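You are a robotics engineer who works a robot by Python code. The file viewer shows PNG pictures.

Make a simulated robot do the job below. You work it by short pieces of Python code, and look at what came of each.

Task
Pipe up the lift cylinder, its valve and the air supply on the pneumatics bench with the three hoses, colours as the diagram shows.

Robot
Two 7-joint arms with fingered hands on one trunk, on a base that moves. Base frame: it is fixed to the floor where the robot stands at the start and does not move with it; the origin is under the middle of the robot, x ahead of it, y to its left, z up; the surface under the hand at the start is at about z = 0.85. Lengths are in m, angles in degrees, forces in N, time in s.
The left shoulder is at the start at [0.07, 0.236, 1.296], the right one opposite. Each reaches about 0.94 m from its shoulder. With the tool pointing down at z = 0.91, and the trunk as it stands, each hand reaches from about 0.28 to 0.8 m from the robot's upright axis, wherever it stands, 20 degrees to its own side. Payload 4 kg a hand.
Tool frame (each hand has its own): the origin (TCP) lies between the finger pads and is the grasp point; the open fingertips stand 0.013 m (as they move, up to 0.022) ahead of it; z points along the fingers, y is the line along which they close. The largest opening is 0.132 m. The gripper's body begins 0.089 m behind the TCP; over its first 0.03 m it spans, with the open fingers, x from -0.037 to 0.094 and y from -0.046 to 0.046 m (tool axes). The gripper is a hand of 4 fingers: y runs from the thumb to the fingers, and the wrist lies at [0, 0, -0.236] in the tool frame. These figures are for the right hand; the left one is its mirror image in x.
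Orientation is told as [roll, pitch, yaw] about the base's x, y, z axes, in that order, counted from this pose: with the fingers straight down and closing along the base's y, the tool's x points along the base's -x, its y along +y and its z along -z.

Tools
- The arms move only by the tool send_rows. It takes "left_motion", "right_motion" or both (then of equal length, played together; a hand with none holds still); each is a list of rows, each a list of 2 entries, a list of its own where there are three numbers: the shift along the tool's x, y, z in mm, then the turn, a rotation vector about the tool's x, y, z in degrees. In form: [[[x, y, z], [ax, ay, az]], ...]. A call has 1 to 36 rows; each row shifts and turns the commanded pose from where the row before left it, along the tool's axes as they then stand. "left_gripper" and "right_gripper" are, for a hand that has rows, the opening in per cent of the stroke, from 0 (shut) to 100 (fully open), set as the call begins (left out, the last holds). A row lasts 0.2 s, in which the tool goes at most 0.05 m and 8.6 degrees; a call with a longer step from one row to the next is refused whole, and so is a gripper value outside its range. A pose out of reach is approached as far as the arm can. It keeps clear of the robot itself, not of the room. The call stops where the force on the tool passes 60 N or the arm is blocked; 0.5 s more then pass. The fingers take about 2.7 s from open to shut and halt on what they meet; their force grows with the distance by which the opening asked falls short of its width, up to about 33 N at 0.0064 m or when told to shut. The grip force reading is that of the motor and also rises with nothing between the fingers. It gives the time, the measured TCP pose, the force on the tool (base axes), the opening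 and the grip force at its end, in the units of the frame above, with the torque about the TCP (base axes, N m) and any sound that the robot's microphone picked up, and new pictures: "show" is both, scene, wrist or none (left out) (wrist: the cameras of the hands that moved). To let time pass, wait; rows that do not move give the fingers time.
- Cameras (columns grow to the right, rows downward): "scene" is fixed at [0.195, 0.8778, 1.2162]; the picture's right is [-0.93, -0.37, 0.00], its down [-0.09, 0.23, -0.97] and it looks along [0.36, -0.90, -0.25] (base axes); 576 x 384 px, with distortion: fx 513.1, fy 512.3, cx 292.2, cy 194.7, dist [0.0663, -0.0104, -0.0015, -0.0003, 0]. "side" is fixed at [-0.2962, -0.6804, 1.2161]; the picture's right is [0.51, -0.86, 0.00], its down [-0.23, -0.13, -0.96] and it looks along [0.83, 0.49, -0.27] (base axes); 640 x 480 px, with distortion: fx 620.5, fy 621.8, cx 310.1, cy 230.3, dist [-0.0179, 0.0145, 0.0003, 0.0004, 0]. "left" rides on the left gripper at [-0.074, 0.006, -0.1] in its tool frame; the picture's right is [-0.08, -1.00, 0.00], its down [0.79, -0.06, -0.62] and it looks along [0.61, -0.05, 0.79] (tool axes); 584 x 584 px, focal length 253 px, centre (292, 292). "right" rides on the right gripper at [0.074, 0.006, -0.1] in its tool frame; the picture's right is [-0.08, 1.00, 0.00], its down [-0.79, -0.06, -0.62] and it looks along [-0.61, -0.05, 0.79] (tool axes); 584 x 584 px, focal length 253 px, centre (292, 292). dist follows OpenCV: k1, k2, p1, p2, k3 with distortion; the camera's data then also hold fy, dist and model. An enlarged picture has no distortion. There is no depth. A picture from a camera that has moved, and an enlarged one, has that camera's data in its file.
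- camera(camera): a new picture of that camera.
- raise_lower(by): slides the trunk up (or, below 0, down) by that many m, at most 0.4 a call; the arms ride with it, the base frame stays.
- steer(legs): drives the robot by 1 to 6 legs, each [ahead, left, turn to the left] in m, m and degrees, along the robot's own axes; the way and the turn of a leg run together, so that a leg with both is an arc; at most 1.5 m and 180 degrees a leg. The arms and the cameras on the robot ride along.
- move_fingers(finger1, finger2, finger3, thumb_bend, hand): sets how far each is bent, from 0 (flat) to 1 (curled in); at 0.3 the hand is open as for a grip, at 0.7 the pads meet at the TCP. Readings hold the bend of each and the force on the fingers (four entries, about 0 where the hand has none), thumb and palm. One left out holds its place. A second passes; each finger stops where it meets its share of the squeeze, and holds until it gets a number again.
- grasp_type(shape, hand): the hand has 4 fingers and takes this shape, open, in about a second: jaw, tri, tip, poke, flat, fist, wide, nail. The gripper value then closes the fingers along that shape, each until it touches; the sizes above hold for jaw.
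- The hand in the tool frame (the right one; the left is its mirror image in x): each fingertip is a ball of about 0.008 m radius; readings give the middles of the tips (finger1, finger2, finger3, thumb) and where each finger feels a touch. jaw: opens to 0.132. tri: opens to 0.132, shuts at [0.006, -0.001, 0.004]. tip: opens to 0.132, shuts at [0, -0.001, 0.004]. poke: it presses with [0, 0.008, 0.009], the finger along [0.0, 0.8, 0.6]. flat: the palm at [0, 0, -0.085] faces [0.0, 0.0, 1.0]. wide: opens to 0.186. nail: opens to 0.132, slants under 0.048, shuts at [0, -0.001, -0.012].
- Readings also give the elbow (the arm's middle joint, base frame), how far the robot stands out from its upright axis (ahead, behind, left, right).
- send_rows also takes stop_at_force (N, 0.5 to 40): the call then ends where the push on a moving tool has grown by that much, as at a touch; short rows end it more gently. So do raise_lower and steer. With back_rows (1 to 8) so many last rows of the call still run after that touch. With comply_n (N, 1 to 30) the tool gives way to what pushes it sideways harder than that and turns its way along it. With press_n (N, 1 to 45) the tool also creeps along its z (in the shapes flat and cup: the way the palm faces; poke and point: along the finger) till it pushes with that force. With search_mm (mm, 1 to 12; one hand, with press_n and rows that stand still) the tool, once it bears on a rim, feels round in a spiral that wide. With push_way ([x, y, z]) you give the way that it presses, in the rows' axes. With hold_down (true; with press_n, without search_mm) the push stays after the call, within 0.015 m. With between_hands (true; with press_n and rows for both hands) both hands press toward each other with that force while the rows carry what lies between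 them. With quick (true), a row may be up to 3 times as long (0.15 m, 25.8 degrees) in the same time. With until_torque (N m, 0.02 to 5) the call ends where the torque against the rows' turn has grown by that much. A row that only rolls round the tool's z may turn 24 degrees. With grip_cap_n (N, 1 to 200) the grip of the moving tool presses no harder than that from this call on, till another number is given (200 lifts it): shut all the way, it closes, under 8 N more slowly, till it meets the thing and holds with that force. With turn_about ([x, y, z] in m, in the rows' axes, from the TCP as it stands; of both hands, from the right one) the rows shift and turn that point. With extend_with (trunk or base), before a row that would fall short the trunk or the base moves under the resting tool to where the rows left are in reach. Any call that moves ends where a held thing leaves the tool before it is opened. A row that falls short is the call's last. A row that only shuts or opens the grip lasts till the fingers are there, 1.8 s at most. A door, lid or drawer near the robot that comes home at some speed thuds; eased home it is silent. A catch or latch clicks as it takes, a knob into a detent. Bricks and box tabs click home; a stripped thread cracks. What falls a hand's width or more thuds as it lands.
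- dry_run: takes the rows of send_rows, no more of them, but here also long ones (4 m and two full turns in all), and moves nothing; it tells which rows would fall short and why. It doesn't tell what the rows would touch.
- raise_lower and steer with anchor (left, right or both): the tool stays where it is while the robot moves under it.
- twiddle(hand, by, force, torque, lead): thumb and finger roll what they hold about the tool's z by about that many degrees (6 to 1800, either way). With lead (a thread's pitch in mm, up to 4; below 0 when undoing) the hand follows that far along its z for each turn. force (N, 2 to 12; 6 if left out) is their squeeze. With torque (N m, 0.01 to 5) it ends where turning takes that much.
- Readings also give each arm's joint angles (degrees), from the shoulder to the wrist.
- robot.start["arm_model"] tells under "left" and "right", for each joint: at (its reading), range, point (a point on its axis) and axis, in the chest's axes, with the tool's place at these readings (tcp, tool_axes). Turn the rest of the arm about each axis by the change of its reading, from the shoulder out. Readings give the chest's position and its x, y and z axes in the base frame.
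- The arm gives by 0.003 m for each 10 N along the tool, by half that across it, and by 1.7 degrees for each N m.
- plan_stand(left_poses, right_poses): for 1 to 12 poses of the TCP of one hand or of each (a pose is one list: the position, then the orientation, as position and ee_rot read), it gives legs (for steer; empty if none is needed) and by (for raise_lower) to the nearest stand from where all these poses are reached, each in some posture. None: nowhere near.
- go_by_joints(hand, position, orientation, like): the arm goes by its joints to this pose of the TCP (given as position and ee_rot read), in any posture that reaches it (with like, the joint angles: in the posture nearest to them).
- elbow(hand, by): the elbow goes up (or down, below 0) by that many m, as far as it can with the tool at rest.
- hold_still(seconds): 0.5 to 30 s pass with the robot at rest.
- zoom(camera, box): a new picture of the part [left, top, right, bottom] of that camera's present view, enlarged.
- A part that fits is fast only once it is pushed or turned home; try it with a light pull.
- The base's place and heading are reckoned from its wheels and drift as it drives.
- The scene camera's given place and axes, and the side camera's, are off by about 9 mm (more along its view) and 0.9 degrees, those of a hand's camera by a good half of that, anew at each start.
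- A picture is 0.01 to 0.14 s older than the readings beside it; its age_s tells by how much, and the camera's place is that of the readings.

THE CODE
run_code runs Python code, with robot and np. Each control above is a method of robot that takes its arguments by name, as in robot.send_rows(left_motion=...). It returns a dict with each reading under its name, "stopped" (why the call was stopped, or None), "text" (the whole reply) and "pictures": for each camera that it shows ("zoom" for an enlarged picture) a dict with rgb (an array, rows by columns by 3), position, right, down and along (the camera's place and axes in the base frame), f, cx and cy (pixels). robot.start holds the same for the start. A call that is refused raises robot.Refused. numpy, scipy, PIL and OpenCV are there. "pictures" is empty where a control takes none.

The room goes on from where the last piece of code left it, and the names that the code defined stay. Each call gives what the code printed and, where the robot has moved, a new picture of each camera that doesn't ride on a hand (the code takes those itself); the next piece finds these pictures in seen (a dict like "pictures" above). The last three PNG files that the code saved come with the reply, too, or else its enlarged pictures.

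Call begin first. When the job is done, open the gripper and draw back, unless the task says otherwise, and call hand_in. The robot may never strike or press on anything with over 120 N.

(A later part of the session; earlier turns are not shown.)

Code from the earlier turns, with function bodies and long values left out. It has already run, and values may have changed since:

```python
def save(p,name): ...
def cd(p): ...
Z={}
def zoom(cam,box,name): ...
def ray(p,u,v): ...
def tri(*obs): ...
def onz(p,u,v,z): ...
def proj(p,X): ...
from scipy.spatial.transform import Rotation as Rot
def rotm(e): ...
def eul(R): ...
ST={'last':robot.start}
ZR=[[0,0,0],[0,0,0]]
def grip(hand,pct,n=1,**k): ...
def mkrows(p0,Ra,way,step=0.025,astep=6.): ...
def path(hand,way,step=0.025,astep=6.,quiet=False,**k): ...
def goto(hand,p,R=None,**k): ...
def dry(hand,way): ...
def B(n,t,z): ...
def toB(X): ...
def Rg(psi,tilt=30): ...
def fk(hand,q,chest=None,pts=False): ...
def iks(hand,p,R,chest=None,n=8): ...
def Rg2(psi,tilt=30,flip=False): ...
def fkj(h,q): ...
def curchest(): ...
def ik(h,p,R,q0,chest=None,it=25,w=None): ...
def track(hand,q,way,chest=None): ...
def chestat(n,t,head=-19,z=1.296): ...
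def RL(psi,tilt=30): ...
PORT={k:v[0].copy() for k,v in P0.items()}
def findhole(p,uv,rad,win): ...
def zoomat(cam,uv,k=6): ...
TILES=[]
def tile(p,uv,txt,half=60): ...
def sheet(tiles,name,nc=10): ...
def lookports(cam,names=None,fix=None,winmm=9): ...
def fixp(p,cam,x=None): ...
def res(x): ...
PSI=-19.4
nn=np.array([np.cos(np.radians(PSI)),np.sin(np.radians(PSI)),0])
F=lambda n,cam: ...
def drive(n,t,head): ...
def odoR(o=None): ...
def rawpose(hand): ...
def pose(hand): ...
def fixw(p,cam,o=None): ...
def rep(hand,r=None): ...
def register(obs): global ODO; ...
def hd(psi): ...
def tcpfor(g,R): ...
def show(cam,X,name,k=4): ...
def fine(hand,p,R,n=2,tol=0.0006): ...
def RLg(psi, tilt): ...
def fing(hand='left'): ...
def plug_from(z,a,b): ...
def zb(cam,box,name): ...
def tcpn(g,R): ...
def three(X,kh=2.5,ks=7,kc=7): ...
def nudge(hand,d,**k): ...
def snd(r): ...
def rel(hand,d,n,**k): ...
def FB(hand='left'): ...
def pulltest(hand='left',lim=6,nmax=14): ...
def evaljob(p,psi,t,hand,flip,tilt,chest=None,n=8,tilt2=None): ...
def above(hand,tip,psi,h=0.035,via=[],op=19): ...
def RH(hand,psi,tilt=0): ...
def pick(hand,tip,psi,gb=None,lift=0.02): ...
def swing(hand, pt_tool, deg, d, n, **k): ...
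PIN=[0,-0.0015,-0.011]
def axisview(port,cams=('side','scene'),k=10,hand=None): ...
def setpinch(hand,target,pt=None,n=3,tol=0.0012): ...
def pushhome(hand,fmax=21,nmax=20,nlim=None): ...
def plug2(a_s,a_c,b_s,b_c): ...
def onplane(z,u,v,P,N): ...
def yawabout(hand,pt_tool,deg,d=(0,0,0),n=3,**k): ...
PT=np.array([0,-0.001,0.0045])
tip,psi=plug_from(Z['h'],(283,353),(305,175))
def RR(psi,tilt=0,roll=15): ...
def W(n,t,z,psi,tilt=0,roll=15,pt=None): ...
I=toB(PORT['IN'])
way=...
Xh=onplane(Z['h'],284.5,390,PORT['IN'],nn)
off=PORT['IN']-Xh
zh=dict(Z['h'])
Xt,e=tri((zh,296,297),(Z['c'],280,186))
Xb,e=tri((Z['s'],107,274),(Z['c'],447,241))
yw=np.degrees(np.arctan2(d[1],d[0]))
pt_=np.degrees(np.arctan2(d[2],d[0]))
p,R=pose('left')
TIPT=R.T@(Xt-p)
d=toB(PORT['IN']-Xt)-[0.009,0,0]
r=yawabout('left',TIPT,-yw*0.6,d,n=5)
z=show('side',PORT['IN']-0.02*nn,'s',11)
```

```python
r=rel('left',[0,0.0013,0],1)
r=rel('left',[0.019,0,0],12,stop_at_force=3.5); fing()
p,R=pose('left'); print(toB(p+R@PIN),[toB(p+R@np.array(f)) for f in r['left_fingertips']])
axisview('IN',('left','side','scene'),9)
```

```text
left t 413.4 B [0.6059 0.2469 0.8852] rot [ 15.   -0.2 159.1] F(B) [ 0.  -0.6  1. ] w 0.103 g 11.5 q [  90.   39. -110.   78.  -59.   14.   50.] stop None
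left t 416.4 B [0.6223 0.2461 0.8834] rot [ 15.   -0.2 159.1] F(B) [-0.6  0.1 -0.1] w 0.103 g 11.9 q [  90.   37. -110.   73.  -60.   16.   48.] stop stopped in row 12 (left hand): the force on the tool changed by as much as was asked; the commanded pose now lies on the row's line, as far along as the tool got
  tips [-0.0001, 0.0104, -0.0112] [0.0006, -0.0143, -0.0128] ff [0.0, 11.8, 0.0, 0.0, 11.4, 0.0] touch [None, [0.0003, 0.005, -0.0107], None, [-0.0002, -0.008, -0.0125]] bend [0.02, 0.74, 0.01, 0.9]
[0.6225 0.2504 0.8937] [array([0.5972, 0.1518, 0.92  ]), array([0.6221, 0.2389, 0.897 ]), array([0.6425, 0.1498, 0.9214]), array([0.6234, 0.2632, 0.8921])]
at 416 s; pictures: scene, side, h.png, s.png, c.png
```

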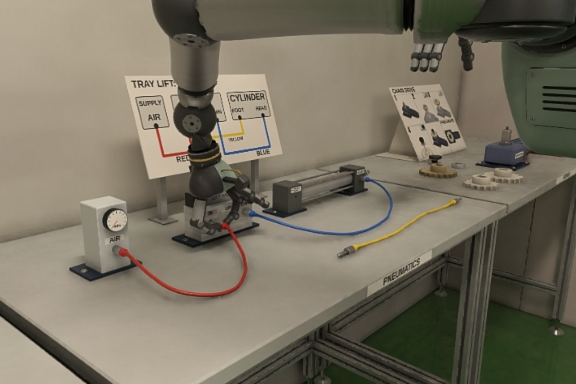

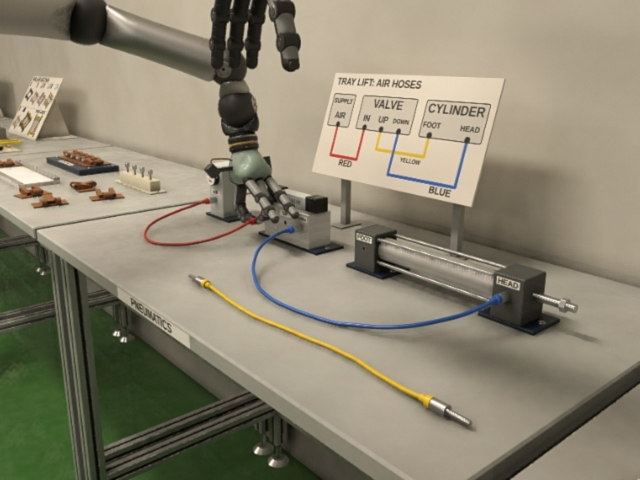

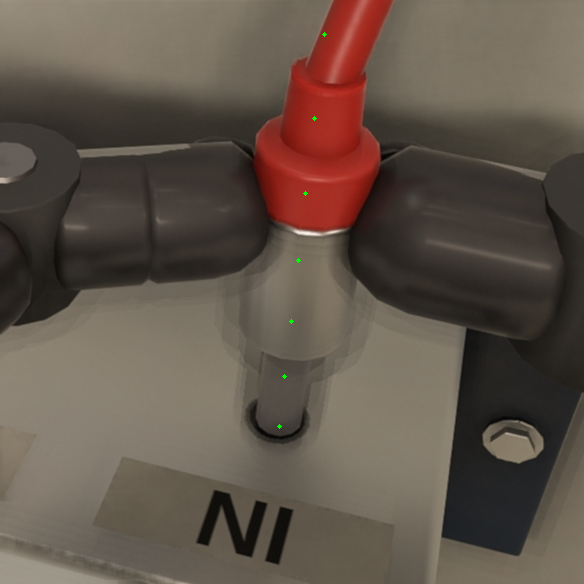

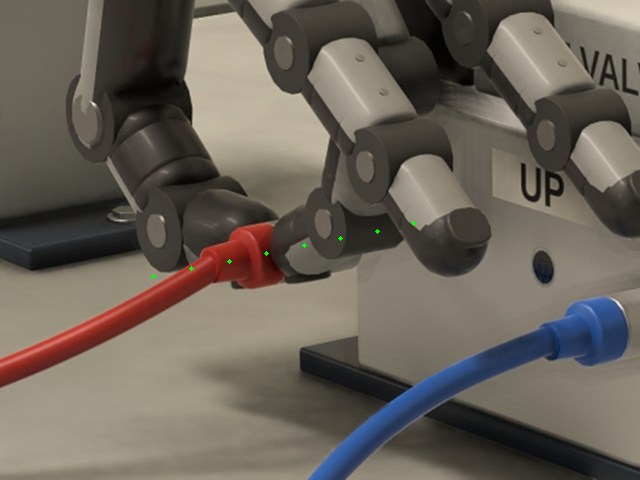

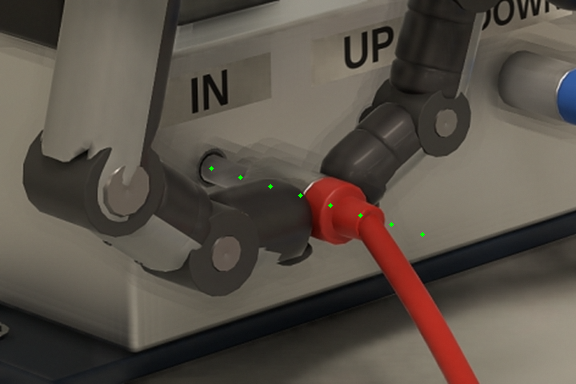

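```python
for i in range(6):
    r=rel('left',[0.002,-0.0002,0],2,stop_at_force=8); fing()
    p,R=pose('left'); f3=toB(p+R@np.array(r['left_fingertips'][2]))
    if r['stopped'] or -FB()[0]>9 or f3[0]>0.648 or r['left_finger forces'][2]>0.8: break
r=rel('left',[-0.002,0,0],1)
r=robot.move_fingers(finger2=0.58,thumb_bend=0.56,hand='left'); ST['last']=r; rep('left'); fing()
r=robot.hold_still(seconds=0.7); ST['last']=r; fing()
axisview('IN',('left','scene'),9)
```

```text
left t 417.2 B [0.624  0.247  0.8852] rot [ 14.9  -0.3 159.1] F(B) [-4.7  0.4  0.1] w 0.103 g 11.9 q [  90.   37. -110.   72.  -60.   16.   48.] stop None
  tips [-0.0001, 0.0104, -0.0112] [0.0006, -0.0143, -0.0128] ff [0.0, 11.5, 0.1, 0.1, 11.3, 0.0] touch [None, [-0.0004, 0.0062, -0.0113], None, [0.0004, -0.0079, -0.0122]] bend [0.02, 0.74, 0.01, 0.9]
left t 417.9 B [0.6245 0.247  0.8856] rot [ 14.9  -0.3 159.1] F(B) [-6.2  0.2 -0.6] w 0.103 g 11.0 q [  90.   37. -110.   72.  -60.   16.   47.] stop None
  tips [-0.0001, 0.0104, -0.0112] [0.0006, -0.0143, -0.0128] ff [0.0, 11.5, 0.0, 0.0, 11.3, 0.0] touch [None, [0.0003, 0.0056, -0.0113], None, [-0.0001, -0.0075, -0.0122]] bend [0.02, 0.74, 0.01, 0.9]
left t 418.6 B [0.6272 0.2458 0.8861] rot [ 14.9  -0.2 159.2] F(B) [-4.1 -0.3  0. ] w 0.103 g 11.0 q [  90.   36. -110.   71.  -60.   16.   47.] stop None
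  tips [-0.0001, 0.0104, -0.0112] [0.0006, -0.0143, -0.0128] ff [0.0, 11.4, 0.1, 0.0, 11.4, 0.0] touch [None, [0.0, 0.006, -0.011], None, [-0.0004, -0.0074, -0.0119]] bend [0.02, 0.74, 0.01, 0.9]
left t 419.5 B [0.6289 0.2467 0.8853] rot [ 15.   -0.3 159.2] F(B) [-4.8  0.5 -0.1] w 0.103 g 11.2 q [  90.   36. -110.   70.  -60.   17.   47.] stop None
  tips [-0.0001, 0.0104, -0.0112] [0.0006, -0.0143, -0.0128] ff [0.0, 11.4, 0.0, 0.1, 11.6, 0.1] touch [None, [-0.0003, 0.0055, -0.0119], None, [-0.0003, -0.0078, -0.0116]] bend [0.02, 0.74, 0.01, 0.9]
left t 419.8 B [0.6287 0.2466 0.8852] rot [ 14.9  -0.2 159.2] F(B) [-2.3  0.4  0.4] w 0.103 g 11.5 q [  90.   36. -110.   71.  -60.   17.   47.] stop None
left t 421.1 B [0.6289 0.2451 0.8848] rot [ 15.   -0.2 159.1] F(B) [-0.5  0.5  0. ] w 0.1141 g 0.1 q [  90.   36. -110.   71.  -60.   17.   47.] stop None
  tips [0.0, 0.0164, -0.0056] [0.0005, -0.0229, -0.0047] ff [0.0, 0.0, 0.0, 0.0, 0.0, 0.1] touch None bend [0.0, 0.69, 0.0, 0.56]
  tips [0.0005, 0.0189, -0.0019] [0.0003, -0.0217, -0.0046] ff [0.1, 0.1, 0.1, 0.1, 0.0, 0.0] touch None bend [0.0, 0.66, 0.0, 0.57]
at 422 s; pictures: scene, side, h.png, c.png
```

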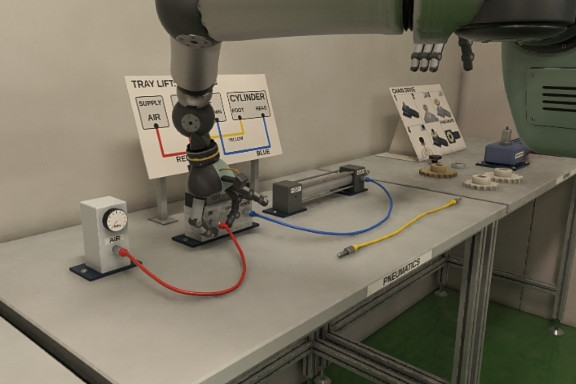

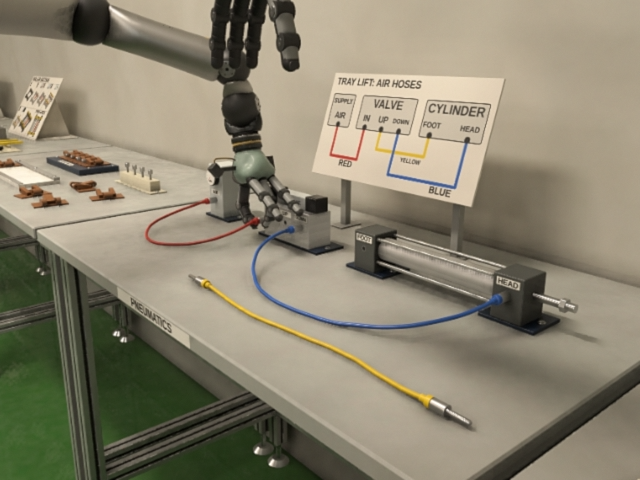

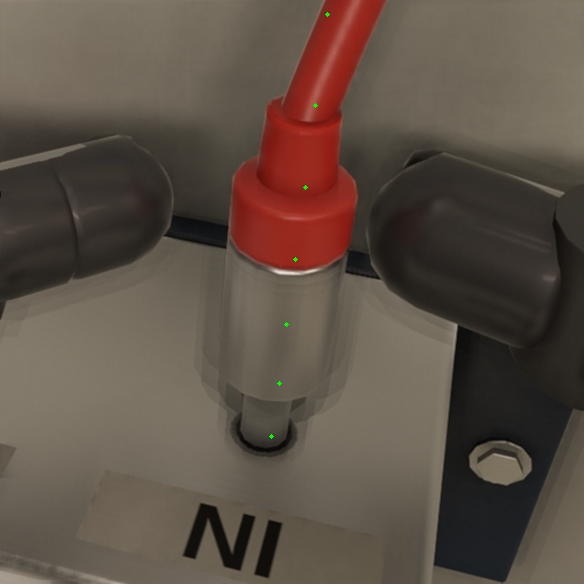

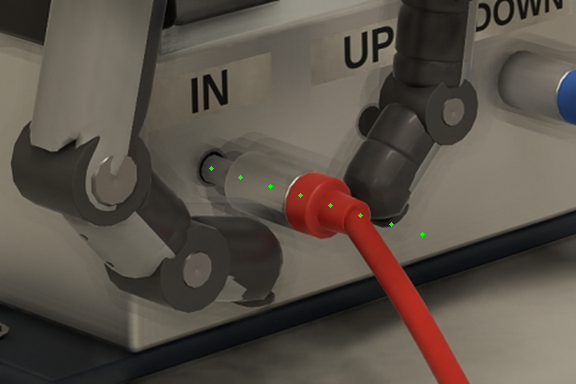

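```python
def stage2(port,roll=15,tilt=32,n0=0.628,yaw=0):
    P=toB(PORT[port])
    r=goto('left',*W(0.585,P[1]+0.012,0.965,PSI+yaw,tilt,roll,PT))
    ST['last']=robot.grasp_type(shape='tip',hand='left')
    r=grip('left',19,2); r=grip('left',19,6); fing(); print(ST['last']['left_fingertips'])
    s_=np.tan(np.radians(roll))
    r=path('left',[W(n0-0.01,P[1]+0.03*s_,0.925,PSI+yaw,tilt,roll,PT),W(n0-0.002,P[1]+0.006*s_,0.901,PSI+yaw,tilt,roll,PT)],step=0.008,stop_at_force=4)
    setpinch('left',[n0,P[1]-0.0005,0.895],PT,n=2,tol=0.0015)
    axisview(port,('left','side','scene'),8)
r=rel('left',[-0.012,0.008,0.03],6,stop_at_force=4); fing()
r=rel('left',[-0.02,0.008,0.035],4)
stage2('IN')
```

```text
left t 423.5 B [0.6168 0.254  0.9175] rot [ 15.   -0.2 159.2] F(B) [0.4 0.1 0.5] w 0.1238 g 0.0 q [  93.   40. -108.   77.  -63.   16.   49.] stop None
  tips [-0.0001, 0.029, 0.0053] [-0.0003, -0.0331, 0.0042] ff [0.1, 0.0, 0.1, 0.0, 0.0, 0.1] touch None bend [0.0, 0.57, 0.0, 0.56]
left t 424.7 B [0.5963 0.2607 0.9514] rot [ 15.   -0.1 159.2] F(B) [ 0.3  0.  -1.5] w 0.1238 g 0.0 q [  96.   44. -106.   85.  -66.   15.   51.] stop None
left t 426.3 B [0.5812 0.2632 0.9684] rot [ 17.5  30.9 170.1] F(B) [0.4 0.4 0. ] w 0.1238 g 0.0 q [  92.   60. -106.  119.  -50.  -30.   65.] stop None
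  tips [0.0002, 0.0205, 0.005] [0.0005, -0.0218, 0.0028] ff [0.1, 0.1, 0.1, 0.0, 0.1, 0.1] touch None bend [0.01, 0.63, 0.0, 0.62]
[[-0.023, 0.1034, -0.012], [0.0002, 0.0205, 0.005], [0.023, 0.103, -0.0124], [0.0005, -0.0218, 0.0028]]
left t 435.1 B [0.626  0.2544 0.9047] rot [ 17.5  30.8 170. ] F(B) [0.1 0.3 0.2] w 0.0254 g 0.2 q [  87.   54. -109.  106.  -39.  -28.   57.] stop None
left t 436.1 B [0.6255 0.2503 0.8991] rot [ 17.5  30.8 170.1] F(B) [ 0.2 -0.2 -0.5] w 0.0254 g 0.1 q [  86.   53. -109.  105.  -38.  -29.   56.] stop None
pinch [0.6279 0.2503 0.8952]
at 436 s; pictures: scene, side, h.png, s.png, c.png
```

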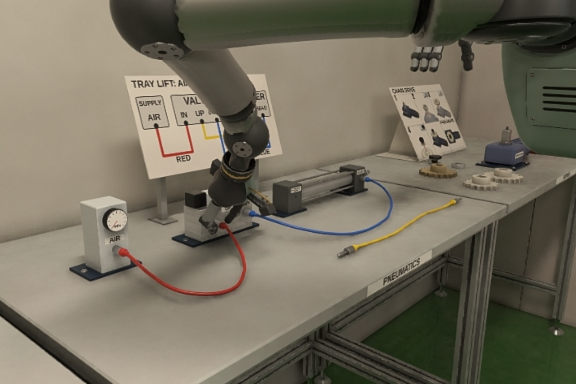

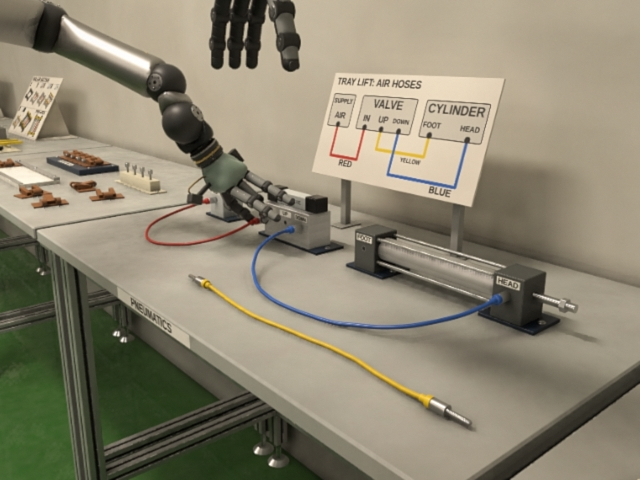

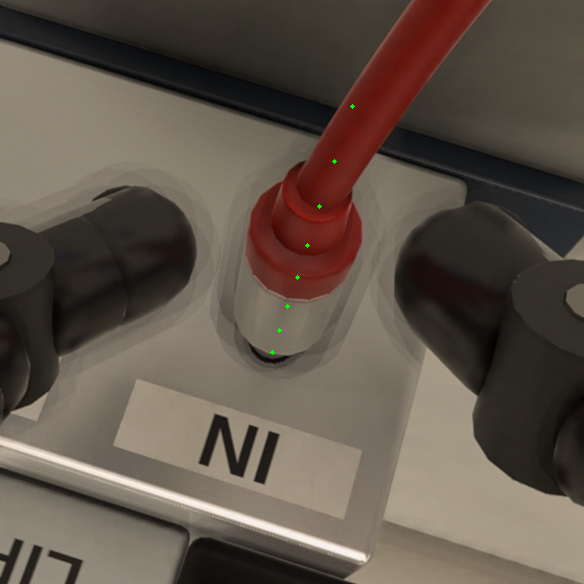

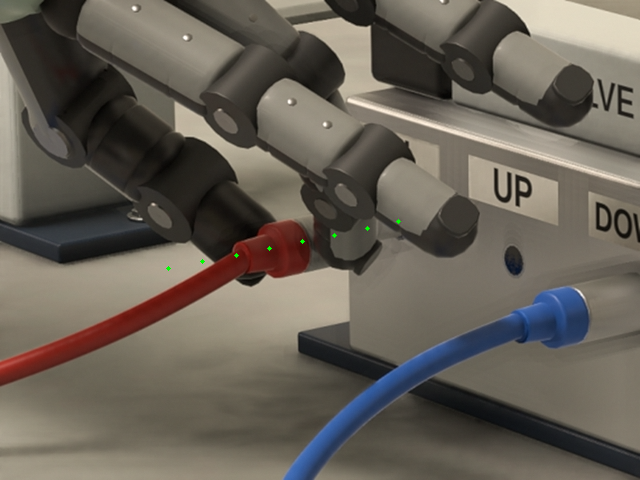

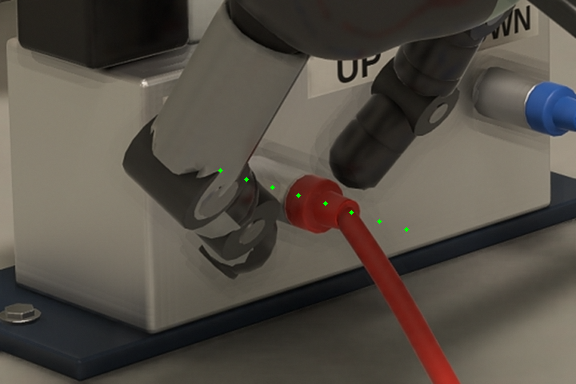

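```python
def pushhome(hand,fmax=27,nmax=24):
    snapped=False
    for i in range(nmax):
        F=FB(hand); lat=np.clip(np.where(np.abs(F[1:])>1.2,F[1:],0)*0.00022,-0.0007,0.0007)
        r=rel(hand,[0.002,lat[0],lat[1]],2,stop_at_force=12)
        if 'snap' in r['text'] or 'click' in r['text']: snapped=True
        f=-FB(hand)[0]; ff=r[hand+'_finger forces']
        if r['stopped'] or f>fmax or (snapped and f>16) or max(ff[0],ff[2],ff[5])>2: break
    fing(hand); print('snapped',snapped); return snapped
def grip2():
    r=grip('left',0,2,grip_cap_n=8); r=grip('left',0,3); rep('left'); fing()
    r=grip('left',0,4,grip_cap_n=23); rep('left'); fing()
    r=robot.move_fingers(finger1=0.0,finger3=0.0,hand='left'); ST['last']=r
    r=robot.hold_still(seconds=0.6); ST['last']=r; rep('left'); fing()
    return min(r['left_finger forces'][1],r['left_finger forces'][4])>15
if grip2(): sn=pushhome('left')
axisview('IN',('left','side','scene'),8)
```

```text
left t 438.9 B [0.6254 0.2502 0.8993] rot [ 17.5  30.8 170. ] F(B) [1.4 0.4 0.3] w 0.0106 g 8.1 q [  86.   53. -109.  105.  -38.  -29.   56.] stop None
  tips [-0.0004, 0.0109, 0.0051] [0.0005, -0.0148, 0.0025] ff [0.0, 6.6, 0.1, 0.0, 6.0, 0.0] touch [None, [-0.0005, 0.0061, 0.0046], None, [-0.0009, -0.0086, 0.0042]] bend [0.25, 0.68, 0.25, 0.66]
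left t 439.9 B [0.6256 0.2502 0.8992] rot [ 17.5  30.8 170. ] F(B) [ 2.9 -0.  -0.3] w 0.0105 g 22.8 q [  86.   53. -109.  105.  -38.  -29.   56.] stop None
  tips [-0.0004, 0.0109, 0.0051] [-0.0004, -0.0151, 0.0018] ff [0.1, 20.7, 0.0, 0.0, 19.8, 0.0] touch [None, [-0.0011, 0.0064, 0.0054], None, [-0.0008, -0.0088, 0.0045]] bend [0.26, 0.69, 0.26, 0.66]
left t 441.4 B [0.6256 0.2502 0.8992] rot [ 17.5  30.8 170. ] F(B) [ 1.5 -1.2 -0.8] w 0.1059 g 20.8 q [  86.   53. -109.  105.  -38.  -29.   56.] stop None
  tips [-0.0004, 0.0109, 0.0051] [-0.0004, -0.0151, 0.0018] ff [0.1, 20.5, 0.0, 0.0, 19.8, 0.1] touch [None, [-0.0004, 0.0058, 0.0055], None, [-0.0013, -0.0075, 0.0038]] bend [0.0, 0.69, 0.01, 0.66]
left t 442.3 B [0.626  0.2501 0.8991] rot [ 17.5  30.8 170. ] F(B) [-1.4 -0.3  0.6] w 0.1059 g 20.4 q [  86.   53. -109.  105.  -38.  -28.   56.] stop None
left t 442.9 B [0.6267 0.2506 0.8992] rot [ 17.5  30.8 169.9] F(B) [-3.9 -0.1  0.1] w 0.1059 g 20.4 q [  86.   53. -109.  105.  -38.  -28.   56.] stop None
left t 443.6 B [0.6271 0.2506 0.8991] rot [ 17.4  30.6 169.7] F(B) [-6.2 -1.2  0.9] w 0.1058 g 20.3 q [  86.   53. -109.  105.  -38.  -28.   56.] stop None
left t 444.3 B [0.6271 0.2507 0.8997] rot [ 17.4  30.6 169.7] F(B) [-9.  -0.4  2. ] w 0.1058 g 20.9 q [  86.   52. -109.  104.  -38.  -28.   56.] stop None
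left t 445.1 B [0.6278 0.2509 0.9001] rot [ 17.3  30.5 169.7] F(B) [-11.3   0.9   1.2] w 0.1058 g 21.3 q [  86.   52. -109.  104.  -39.  -28.   56.] stop None
left t 445.8 B [0.6285 0.2504 0.8991] rot [ 17.1  30.4 169.6] F(B) [-13.6  -0.    0. ] w 0.1058 g 21.0 q [  86.   52. -109.  104.  -39.  -27.   56.] stop None
left t 446.5 B [0.6301 0.2497 0.8987] rot [ 17.2  30.5 169.4] F(B) [-15.2  -1.1   0.6] w 0.1055 g 20.9 q [  86.   52. -109.  103.  -39.  -27.   56.] stop None
left t 447.4 B [0.6341 0.2508 0.8996] rot [ 17.2  30.5 169.5] F(B) [-12.5  -0.3   1.4] w 0.1055 g 21.3 q [  86.   52. -109.  103.  -39.  -27.   56.] stop None
left t 448.2 B [0.6352 0.2489 0.8999] rot [ 17.2  30.5 169.5] F(B) [-13.   -1.8   0.6] w 0.1055 g 20.9 q [  86.   52. -109.  102.  -39.  -26.   55.] stop None
left t 448.8 B [0.6364 0.249  0.8987] rot [ 17.2  30.5 169.5] F(B) [-14.2   1.8   1. ] w 0.1055 g 21.5 q [  86.   52. -109.  102.  -39.  -26.   55.] stop None
left t 449.5 B [0.6392 0.2503 0.8999] rot [ 17.2  30.5 169.5] F(B) [-13.5   0.3   1.5] w 0.1055 g 21.8 q [  86.   51. -109.  102.  -39.  -26.   55.] stop None
  >> heard: snap
left t 450.2 B [0.6411 0.2503 0.8994] rot [ 17.2  30.5 169.5] F(B) [-15.8   0.9   1.2] w 0.1055 g 21.7 q [  86.   51. -109.  101.  -39.  -26.   55.] stop None
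left t 451.0 B [0.6416 0.2506 0.9002] rot [ 17.2  30.1 169.4] F(B) [-17.3   0.2   1.1] w 0.1054 g 22.3 q [  86.   51. -108.  101.  -39.  -25.   55.] stop None
  tips [0.0001, 0.01, 0.0042] [-0.0004, -0.0151, 0.0018] ff [0.1, 22.6, 0.0, 0.0, 22.1, 0.0] touch [None, [-0.0002, 0.0058, 0.0052], None, [-0.0016, -0.0078, 0.0023]] bend [0.0, 0.69, 0.01, 0.66]
snapped True
at 451 s; pictures: scene, side, h.png, s.png, c.png
```

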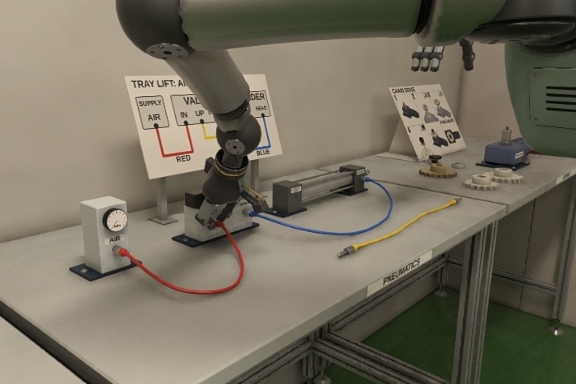

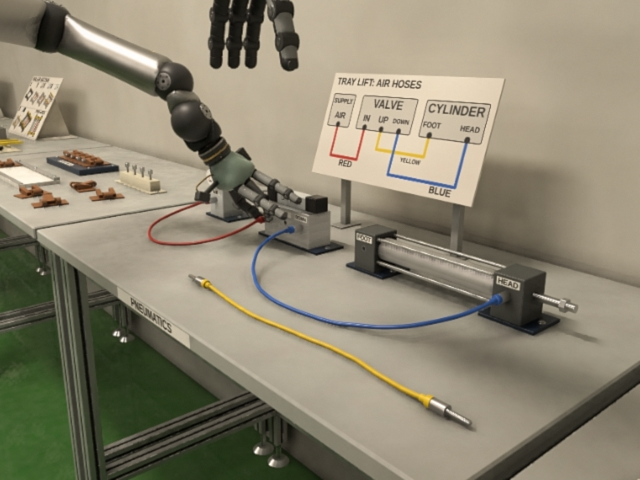

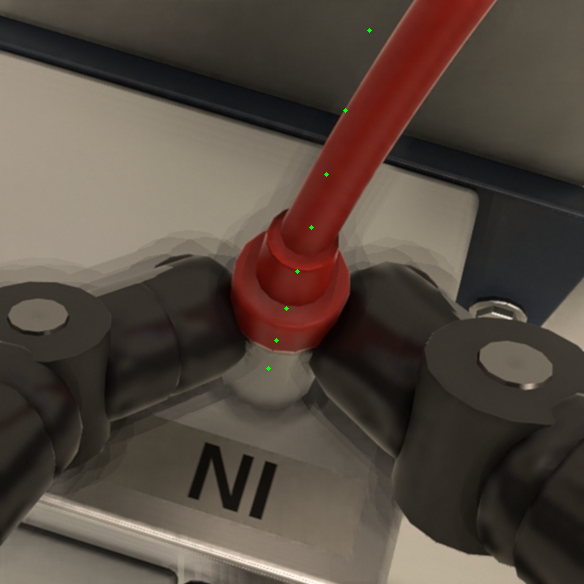

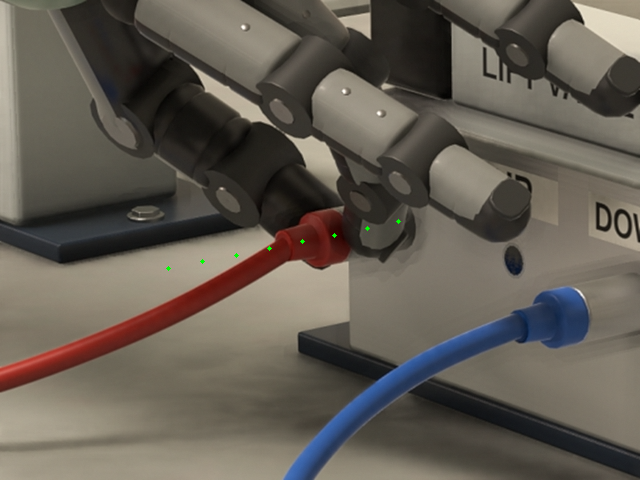

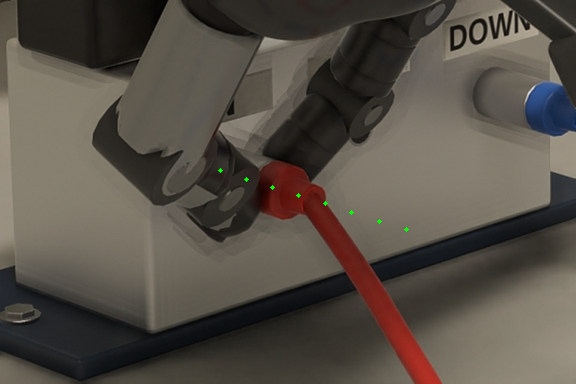

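```python
def release(roll=15):
    pulltest(lim=5)
    r=rel('left',[0.0015,0,0],1)
    r=robot.move_fingers(finger2=0.61,thumb_bend=0.61,hand='left'); ST['last']=r; rep('left'); fing()
    s_=np.tan(np.radians(roll))
    r=rel('left',[-0.01,0.012*s_,0.012],3,stop_at_force=5)
    r=rel('left',[-0.03,0.06*s_,0.06],6,stop_at_force=5)
release()
r=path('left',[(B(0.5,0.25,1.02),RL(PSI,5))])
ST['last']=robot.grasp_type(shape='nail',hand='left')
z=show('scene',PORT['UP']-0.015*nn,'c0',5)
jobs={'yelL':(B(0.415,0.10,0.845),71,0.204),'yelR':(B(0.42,-0.28,0.845),-115,-0.016),'yelR2':(B(0.42,-0.36,0.845),-110,-0.016)}
for head in [-19,-35]:
  for tb in [-0.05,-0.12,-0.2]:
    for k,(p,psi,t) in jobs.items():
        b=evaljob(p,psi,t,'left',True,0,chestat(-0.03,tb,head),n=4,tilt2=32)
        if b: print(head,tb,k,round(b[0]),b[1].round(),b[2].round(),round(b[3],2))
```

```text
left t 451.5 B [0.6415 0.2505 0.9002] rot [ 17.2  30.4 169.5] F(B) [-14.4   1.8   1.6] w 0.1054 g 22.6 q [  86.   51. -108.  101.  -39.  -26.   55.] stop None
left t 451.9 B [0.6412 0.2504 0.9002] rot [ 17.3  30.6 169.5] F(B) [-10.3   2.1   2.5] w 0.1054 g 23.0 q [  86.   51. -108.  101.  -39.  -26.   55.] stop None
left t 452.6 B [0.6407 0.2512 0.9005] rot [ 17.4  30.7 169.6] F(B) [-2.2  0.8  0. ] w 0.1055 g 21.5 q [  87.   51. -110.  102.  -38.  -26.   56.] stop None
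left t 452.9 B [0.6405 0.2512 0.9006] rot [ 17.3  30.7 169.5] F(B) [-0.4  0.6  0.5] w 0.1055 g 20.4 q [  87.   51. -110.  102.  -38.  -26.   56.] stop None
left t 453.4 B [0.6404 0.2511 0.9008] rot [ 17.4  30.7 169.6] F(B) [ 1.4  1.4 -1.8] w 0.1059 g 20.4 q [  87.   51. -110.  102.  -38.  -26.   56.] stop None
left t 453.7 B [0.6402 0.2511 0.9009] rot [ 17.3  30.7 169.8] F(B) [ 3.1  0.1 -1.4] w 0.1056 g 20.1 q [  87.   52. -110.  102.  -38.  -27.   56.] stop None
left t 454.0 B [0.6397 0.2492 0.9005] rot [ 17.5  30.8 169.8] F(B) [ 7.4 -1.3 -0.4] w 0.1056 g 19.9 q [  87.   52. -110.  103.  -38.  -27.   56.] stop None
left t 454.4 B [0.64   0.2492 0.9004] rot [ 17.5  30.8 169.8] F(B) [ 4.1 -0.2  0.5] w 0.1056 g 20.3 q [  87.   52. -110.  103.  -38.  -27.   56.] stop None
left t 455.6 B [0.6378 0.2517 0.9   ] rot [ 17.4  30.8 169.8] F(B) [ 0.8 -0.2  0.4] w 0.1162 g 0.1 q [  87.   52. -110.  103.  -38.  -27.   56.] stop None
  tips [0.0011, 0.0237, 0.0051] [0.0, -0.0239, 0.0031] ff [0.1, 0.1, 0.0, 0.0, 0.1, 0.0] touch None bend [0.0, 0.61, 0.01, 0.6]
left t 456.7 B [0.6281 0.2544 0.9134] rot [ 17.4  30.8 169.8] F(B) [-0.6 -0.1 -0.4] w 0.1164 g 0.0 q [  88.   54. -109.  106.  -40.  -27.   57.] stop None
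left t 459.9 B [0.5981 0.2703 0.9722] rot [ 17.4  30.8 169.8] F(B) [-0.3  0.1  0. ] w 0.1164 g 0.1 q [  94.   60. -106.  116.  -50.  -27.   63.] stop None
left t 461.7 B [0.5007 0.2505 1.0209] rot [  0.    5.1 160.8] F(B) [-0.1  0.6  0. ] w 0.1164 g 0.1 q [ 113.   42. -113.  114.  -76.    7.   81.] stop None
-19 -0.05 yelL 7 [  89.   32. -115.  108.  -66.   -9.  165.] [  92.   41. -118.   92.  -42.  -23.   46.] 1.28
-19 -0.12 yelL 16 [  91.   42. -119.  110.  -63.   -8.  156.] [  91.   49. -116.   90.  -39.  -20.   36.] 1.29
-19 -0.12 yelR 3 [  87.  -20. -116.   66.  -66.    8.   -8.] [  92.   20. -118.   86.  -50.  -25.   64.] 1.27
-19 -0.2 yelL 17 [  93.   53. -121.  109.  -62.   -7.  144.] [  86.   57. -109.   85.  -39.  -15.   24.] 1.27
-19 -0.2 yelR 16 [  91.   -7. -118.   83.  -62.    5.   -5.] [  92.   32. -118.   90.  -46.  -25.   55.] 1.29
-19 -0.2 yelR2 3 [  87.  -20. -116.   66.  -66.    8.   -3.] [  92.   32. -118.   90.  -46.  -25.   55.] 1.27
-35 -0.05 yelL 3 [  88.   54. -116.  121.  -66.  -15.  169.] [  93.   68. -119.  105.  -43.  -30.   45.] 1.27
-35 -0.05 yelR 12 [  89.  -11. -119.   69.  -63.    9.    3.] [  94.   31. -121.   96.  -55.  -30.   78.] 1.28
-35 -0.12 yelL 14 [  90.   67. -119.  122.  -65.  -15.  158.] [  92.   76. -118.  103.  -39.  -25.   34.] 1.28
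-35 -0.12 yelR 21 [  92.   -0. -120.   86.  -60.    5.    7.] [  94.   44. -120.  101.  -52.  -33.   69.] 1.3
-35 -0.12 yelR2 10 [  89.  -13. -118.   66.  -64.   10.    7.] [  94.   44. -120.  101.  -52.  -33.   69.] 1.28
-35 -0.2 yelL 18 [  90.   80. -119.  119.  -65.  -14.  143.] [  92.   84. -117.   97.  -36.  -17.   23.] 1.28
-35 -0.2 yelR 20 [  94.   12. -122.  100.  -59.   -1.    6.] [  93.   57. -119.  105.  -47.  -32.   57.] 1.29
-35 -0.2 yelR2 21 [  92.   -0. -120.   86.  -60.    5.   12.] [  93.   57. -119.  105.  -47.  -32.   57.] 1.29
at 463 s; pictures: scene, side, c0.png
```

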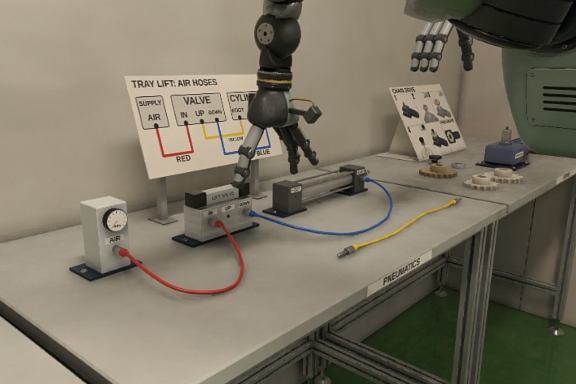

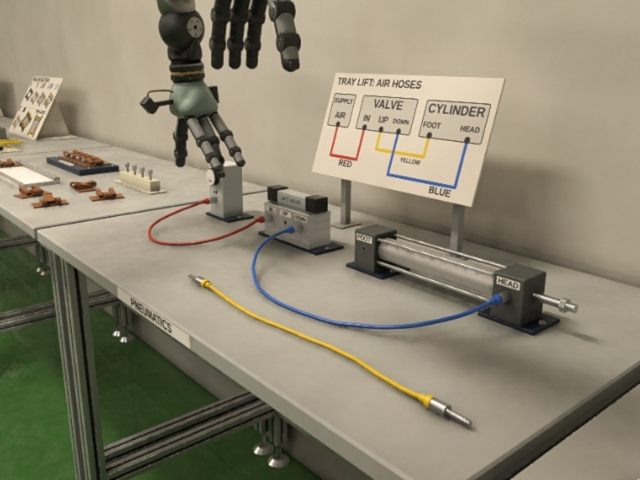

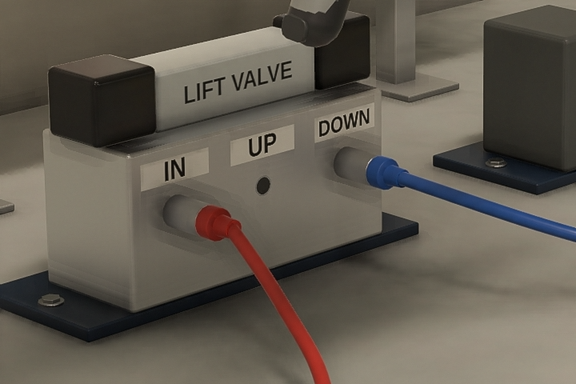

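```python
r=drive(-0.035,-0.17,-30)
way=[(B(0.55,0.0,0.96),RL(PSI,25))]
print(dry('left',way).split('\n')[0])
r=path('left',way)
TILES.clear()
ob=lookports('left',['FOOT','UP'],fixw,winmm=10)
r=goto('left',B(0.55,0.2,0.96),RL(PSI,25))
ob+=lookports('left',['UP'],fixw,winmm=10)
sheet(TILES,'t.png')
c=robot.camera(camera='left')['pictures']['left']; save(c,'l.png');print(proj(fixw(c,'left'),PORT['UP']))
```

```text
[-0.0887, -0.1466, -30.1] [-0.035  -0.1677  0.    ] None [0.559, 0.288, 0.526, 0.485]
every row is in reach
left t 466.1 B [ 0.5523 -0.004   0.9588] rot [ -0.1  24.9 160.4] F(B) [-0.1 -0.3  0.4] w 0.132 g 0.1 q [ 108.   50. -122.  119.  -63.  -22.   76.] stop None
left t 468.4 B [0.5477 0.2027 0.9618] rot [ -0.1  24.8 160.4] F(B) [-0.7 -0.7 -0.3] w 0.132 g 0.0 q [ 110.   85. -120.  115.  -61.  -18.   36.] stop None
[293.9501 277.3736]
at 468 s; pictures: scene, side, t.png, l.png
```

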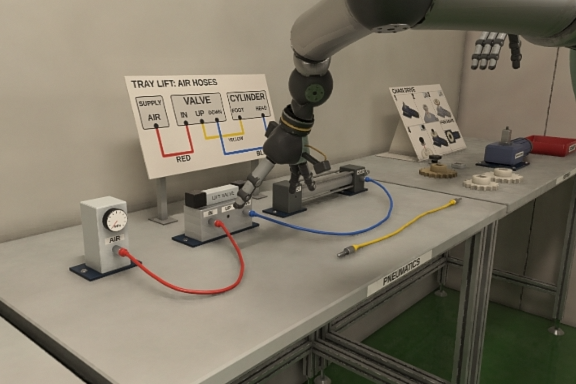

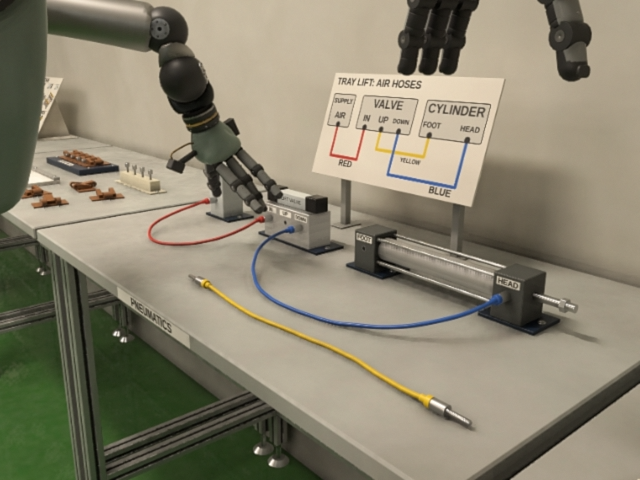

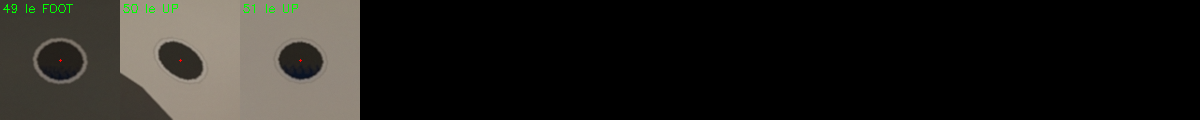

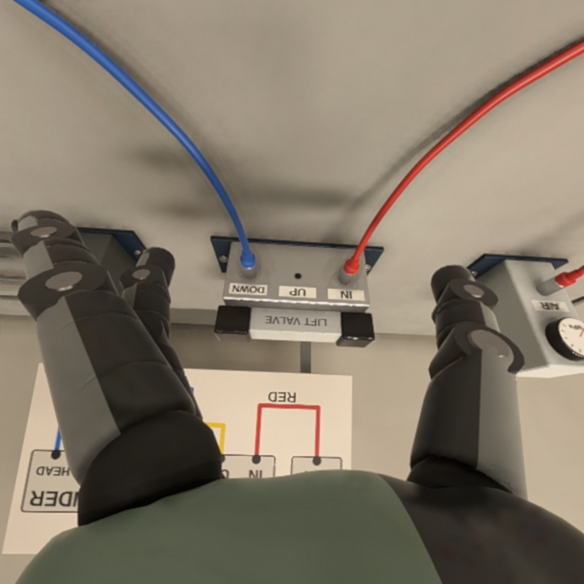

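```python
register(ob)
tip=B(0.4155,0.149,0.857); psi=70.9
above('left',tip,psi,h=0.04,via=[(B(0.46,0.14,0.97),RL(20,5))],op=17)
c=robot.camera(camera='left')['pictures']['left']; Z['l']=fixw(c,'left'); save(c,'l.png')
```

```text
ODO [-4.3586 -2.8313  0.5893] -0.04053683961939506 res mm [-0.1  0.   0.1 -0.3 -0.   0.5]
every row is in reach
left t 472.9 B [0.4188 0.1009 0.8847] rot [   0.1    0.  -108.8] F(B) [-0.4 -0.4  0. ] w 0.022 g 0.1 q [ 102.   68. -123.  121.  -68.   -8.  151.] stop None
[280.7764 370.6521] [310.7062 154.6286]
at 474 s; pictures: scene, side, h.png, l.png
```

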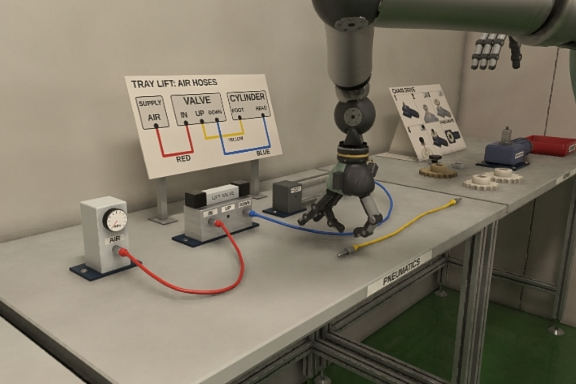

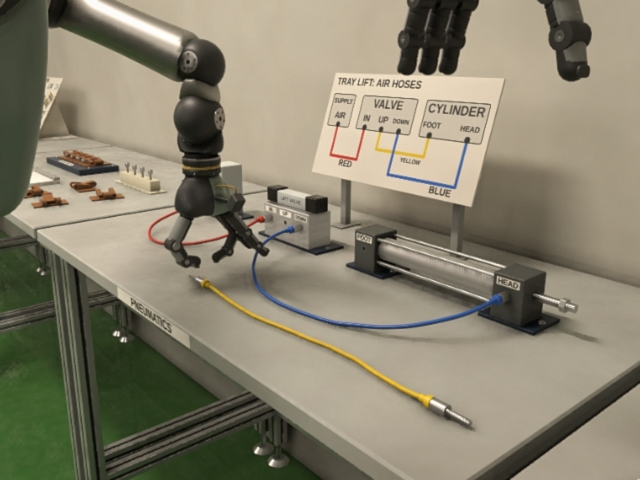

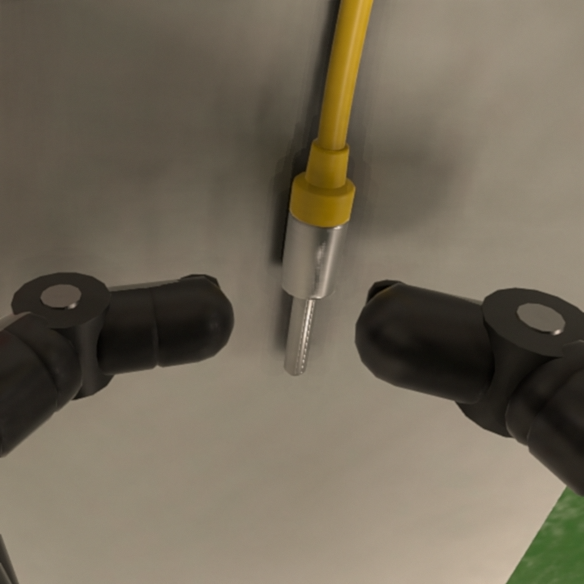

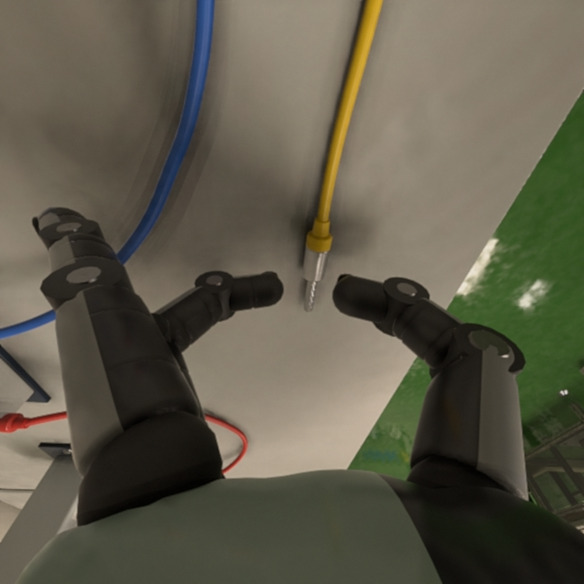

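```python
def pick2(tip,psi,gb=0.046):
    hand='left'; R=RL(psi,0); g=tip-gb*hd(psi)
    fine(hand,tcpn(g,R)+[0,0,0.011],R); rep(hand); fing()
    r=goto(hand,tcpn(g,R)+[0,0,-0.005],R,step=0.002,stop_at_force=3); fing(hand)
    r=robot.send_rows(left_motion=[ZR]*5,press_n=3); ST['last']=r; rep(hand); fing(hand)
    if pose(hand)[0][2]>0.8495: print('too high, not closing'); return False
    r=robot.send_rows(left_motion=[ZR]*8,left_gripper=0,press_n=3,grip_cap_n=6); ST['last']=r; rep(hand); fing(hand)
    r=rel(hand,[0,0,0.004],2)
    r=grip(hand,0,4,grip_cap_n=15); rep(hand); fing(hand)
    r=robot.move_fingers(finger1=0.0,finger3=0.0,hand='left'); ST['last']=r; fing()
    r=rel(hand,[0,0,0.018],4); fing()
    return min(r['left_finger forces'][1],r['left_finger forces'][4])>8
tip,psi=plug_from(Z['h'],(295.5,365),(330,148)); print(toB(tip),psi)
ok=pick2(tip,psi,0.047)
p,R=pose('left')
z=show('left',p+R@PIN+0.01*hd(psi),'h',2); z=show('side',p+R@PIN,'s',4)
```

```text
[0.4117 0.1466 0.857 ] 70.8138604631697
left t 475.2 B [0.4139 0.0985 0.8543] rot [   0.     0.1 -109.4] F(B) [ 0.1 -0.1 -0.5] w 0.022 g 0.1 q [  97.   67. -124.  120.  -64.  -11.  150.] stop None
  tips [-0.0002, 0.0182, -0.011] [-0.0001, -0.0205, -0.0122] ff [0.0, 0.0, 0.0, 0.0, 0.0, 0.0] touch None bend [0.05, 0.69, 0.02, 0.53]
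STOPPED stopped in row 7 (left hand): the force on the tool changed by as much as was asked; the commanded pose now lies on the row's line, as far along as the tool got
left t 477.0 B [0.4136 0.1001 0.8486] rot [   0.2   -0.1 -109.4] F(B) [-1.3 -0.7  0.4] w 0.022 g 0.0 q [  96.   67. -124.  119.  -64.  -11.  150.] stop stopped in row 7 (left hand): the force on the tool changed by as much as was asked; the commanded pose now lies on the row's line, as far along as the tool got
  tips [-0.0002, 0.0182, -0.011] [-0.0001, -0.0205, -0.0122] ff [0.1, 0.0, 0.0, 0.0, 0.0, 0.1] touch None bend [0.03, 0.69, 0.02, 0.53]
left t 478.5 B [0.4133 0.0994 0.8471] rot [   0.2    0.  -109.2] F(B) [0.1 0.9 2.8] w 0.023 g 0.1 q [  96.   66. -124.  119.  -63.  -11.  150.] stop None
  tips [-0.0002, 0.0182, -0.011] [-0.0002, -0.0213, -0.0132] ff [0.0, 1.5, 0.2, 0.1, 1.3, 0.0] touch [None, [-0.0002, 0.0175, -0.0025], None, [-0.0009, -0.0207, -0.0029]] bend [0.0, 0.69, 0.02, 0.52]
left t 480.3 B [0.4171 0.0999 0.8478] rot [   1.2    0.  -109.4] F(B) [ 3.3 -1.3  5.4] w 0.0091 g 5.8 q [  96.   67. -124.  119.  -63.  -12.  150.] stop None
  tips [0.0, 0.0105, -0.0109] [-0.0001, -0.0163, -0.0125] ff [2.6, 4.6, 2.7, 0.0, 4.4, 0.0] touch [[-0.0233, 0.0948, 0.0007], [-0.0013, 0.006, -0.0096], [0.0224, 0.0952, 0.0013], [-0.0008, -0.0083, -0.011]] bend [0.09, 0.73, 0.09, 0.56]
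left t 481.2 B [0.4147 0.0992 0.8526] rot [   0.6   -0.1 -109.4] F(B) [ 2.7 -1.   3.5] w 0.0085 g 5.2 q [  94.   68. -120.  120.  -66.  -12.  150.] stop None
left t 482.1 B [0.4151 0.1002 0.8536] rot [   0.8    0.1 -109.3] F(B) [ 2.8 -0.1  4.9] w 0.0071 g 15.4 q [  94.   68. -120.  120.  -66.  -12.  150.] stop None
  tips [0.0001, 0.0104, -0.0111] [-0.0004, -0.0148, -0.0131] ff [3.1, 12.7, 1.9, 0.0, 12.8, 0.0] touch [[-0.0237, 0.0892, 0.0037], [0.0002, 0.0051, -0.0099], [0.0234, 0.0903, 0.0043], [-0.0012, -0.0079, -0.0114]] bend [0.15, 0.73, 0.13, 0.89]
  tips [-0.0008, 0.0109, -0.0108] [0.0, -0.0141, -0.0132] ff [0.0, 13.8, 0.0, 0.1, 13.8, 0.0] touch [None, [-0.001, 0.0056, -0.0099], None, [-0.0011, -0.0078, -0.0112]] bend [0.0, 0.73, 0.04, 0.89]
left t 484.9 B [0.4155 0.0982 0.8702] rot [  -0.1    0.  -109.3] F(B) [ 0.2  0.3 -0.4] w 0.1039 g 14.1 q [  96.   68. -118.  120.  -69.  -10.  151.] stop None
  tips [-0.0008, 0.0109, -0.0108] [0.0, -0.0141, -0.0132] ff [0.0, 13.7, 0.0, 0.1, 13.9, 0.1] touch [None, [0.0006, 0.0058, -0.0087], None, [-0.0009, -0.0076, -0.0115]] bend [0.0, 0.73, 0.04, 0.89]
at 485 s; pictures: scene, side, h.png, s.png
```

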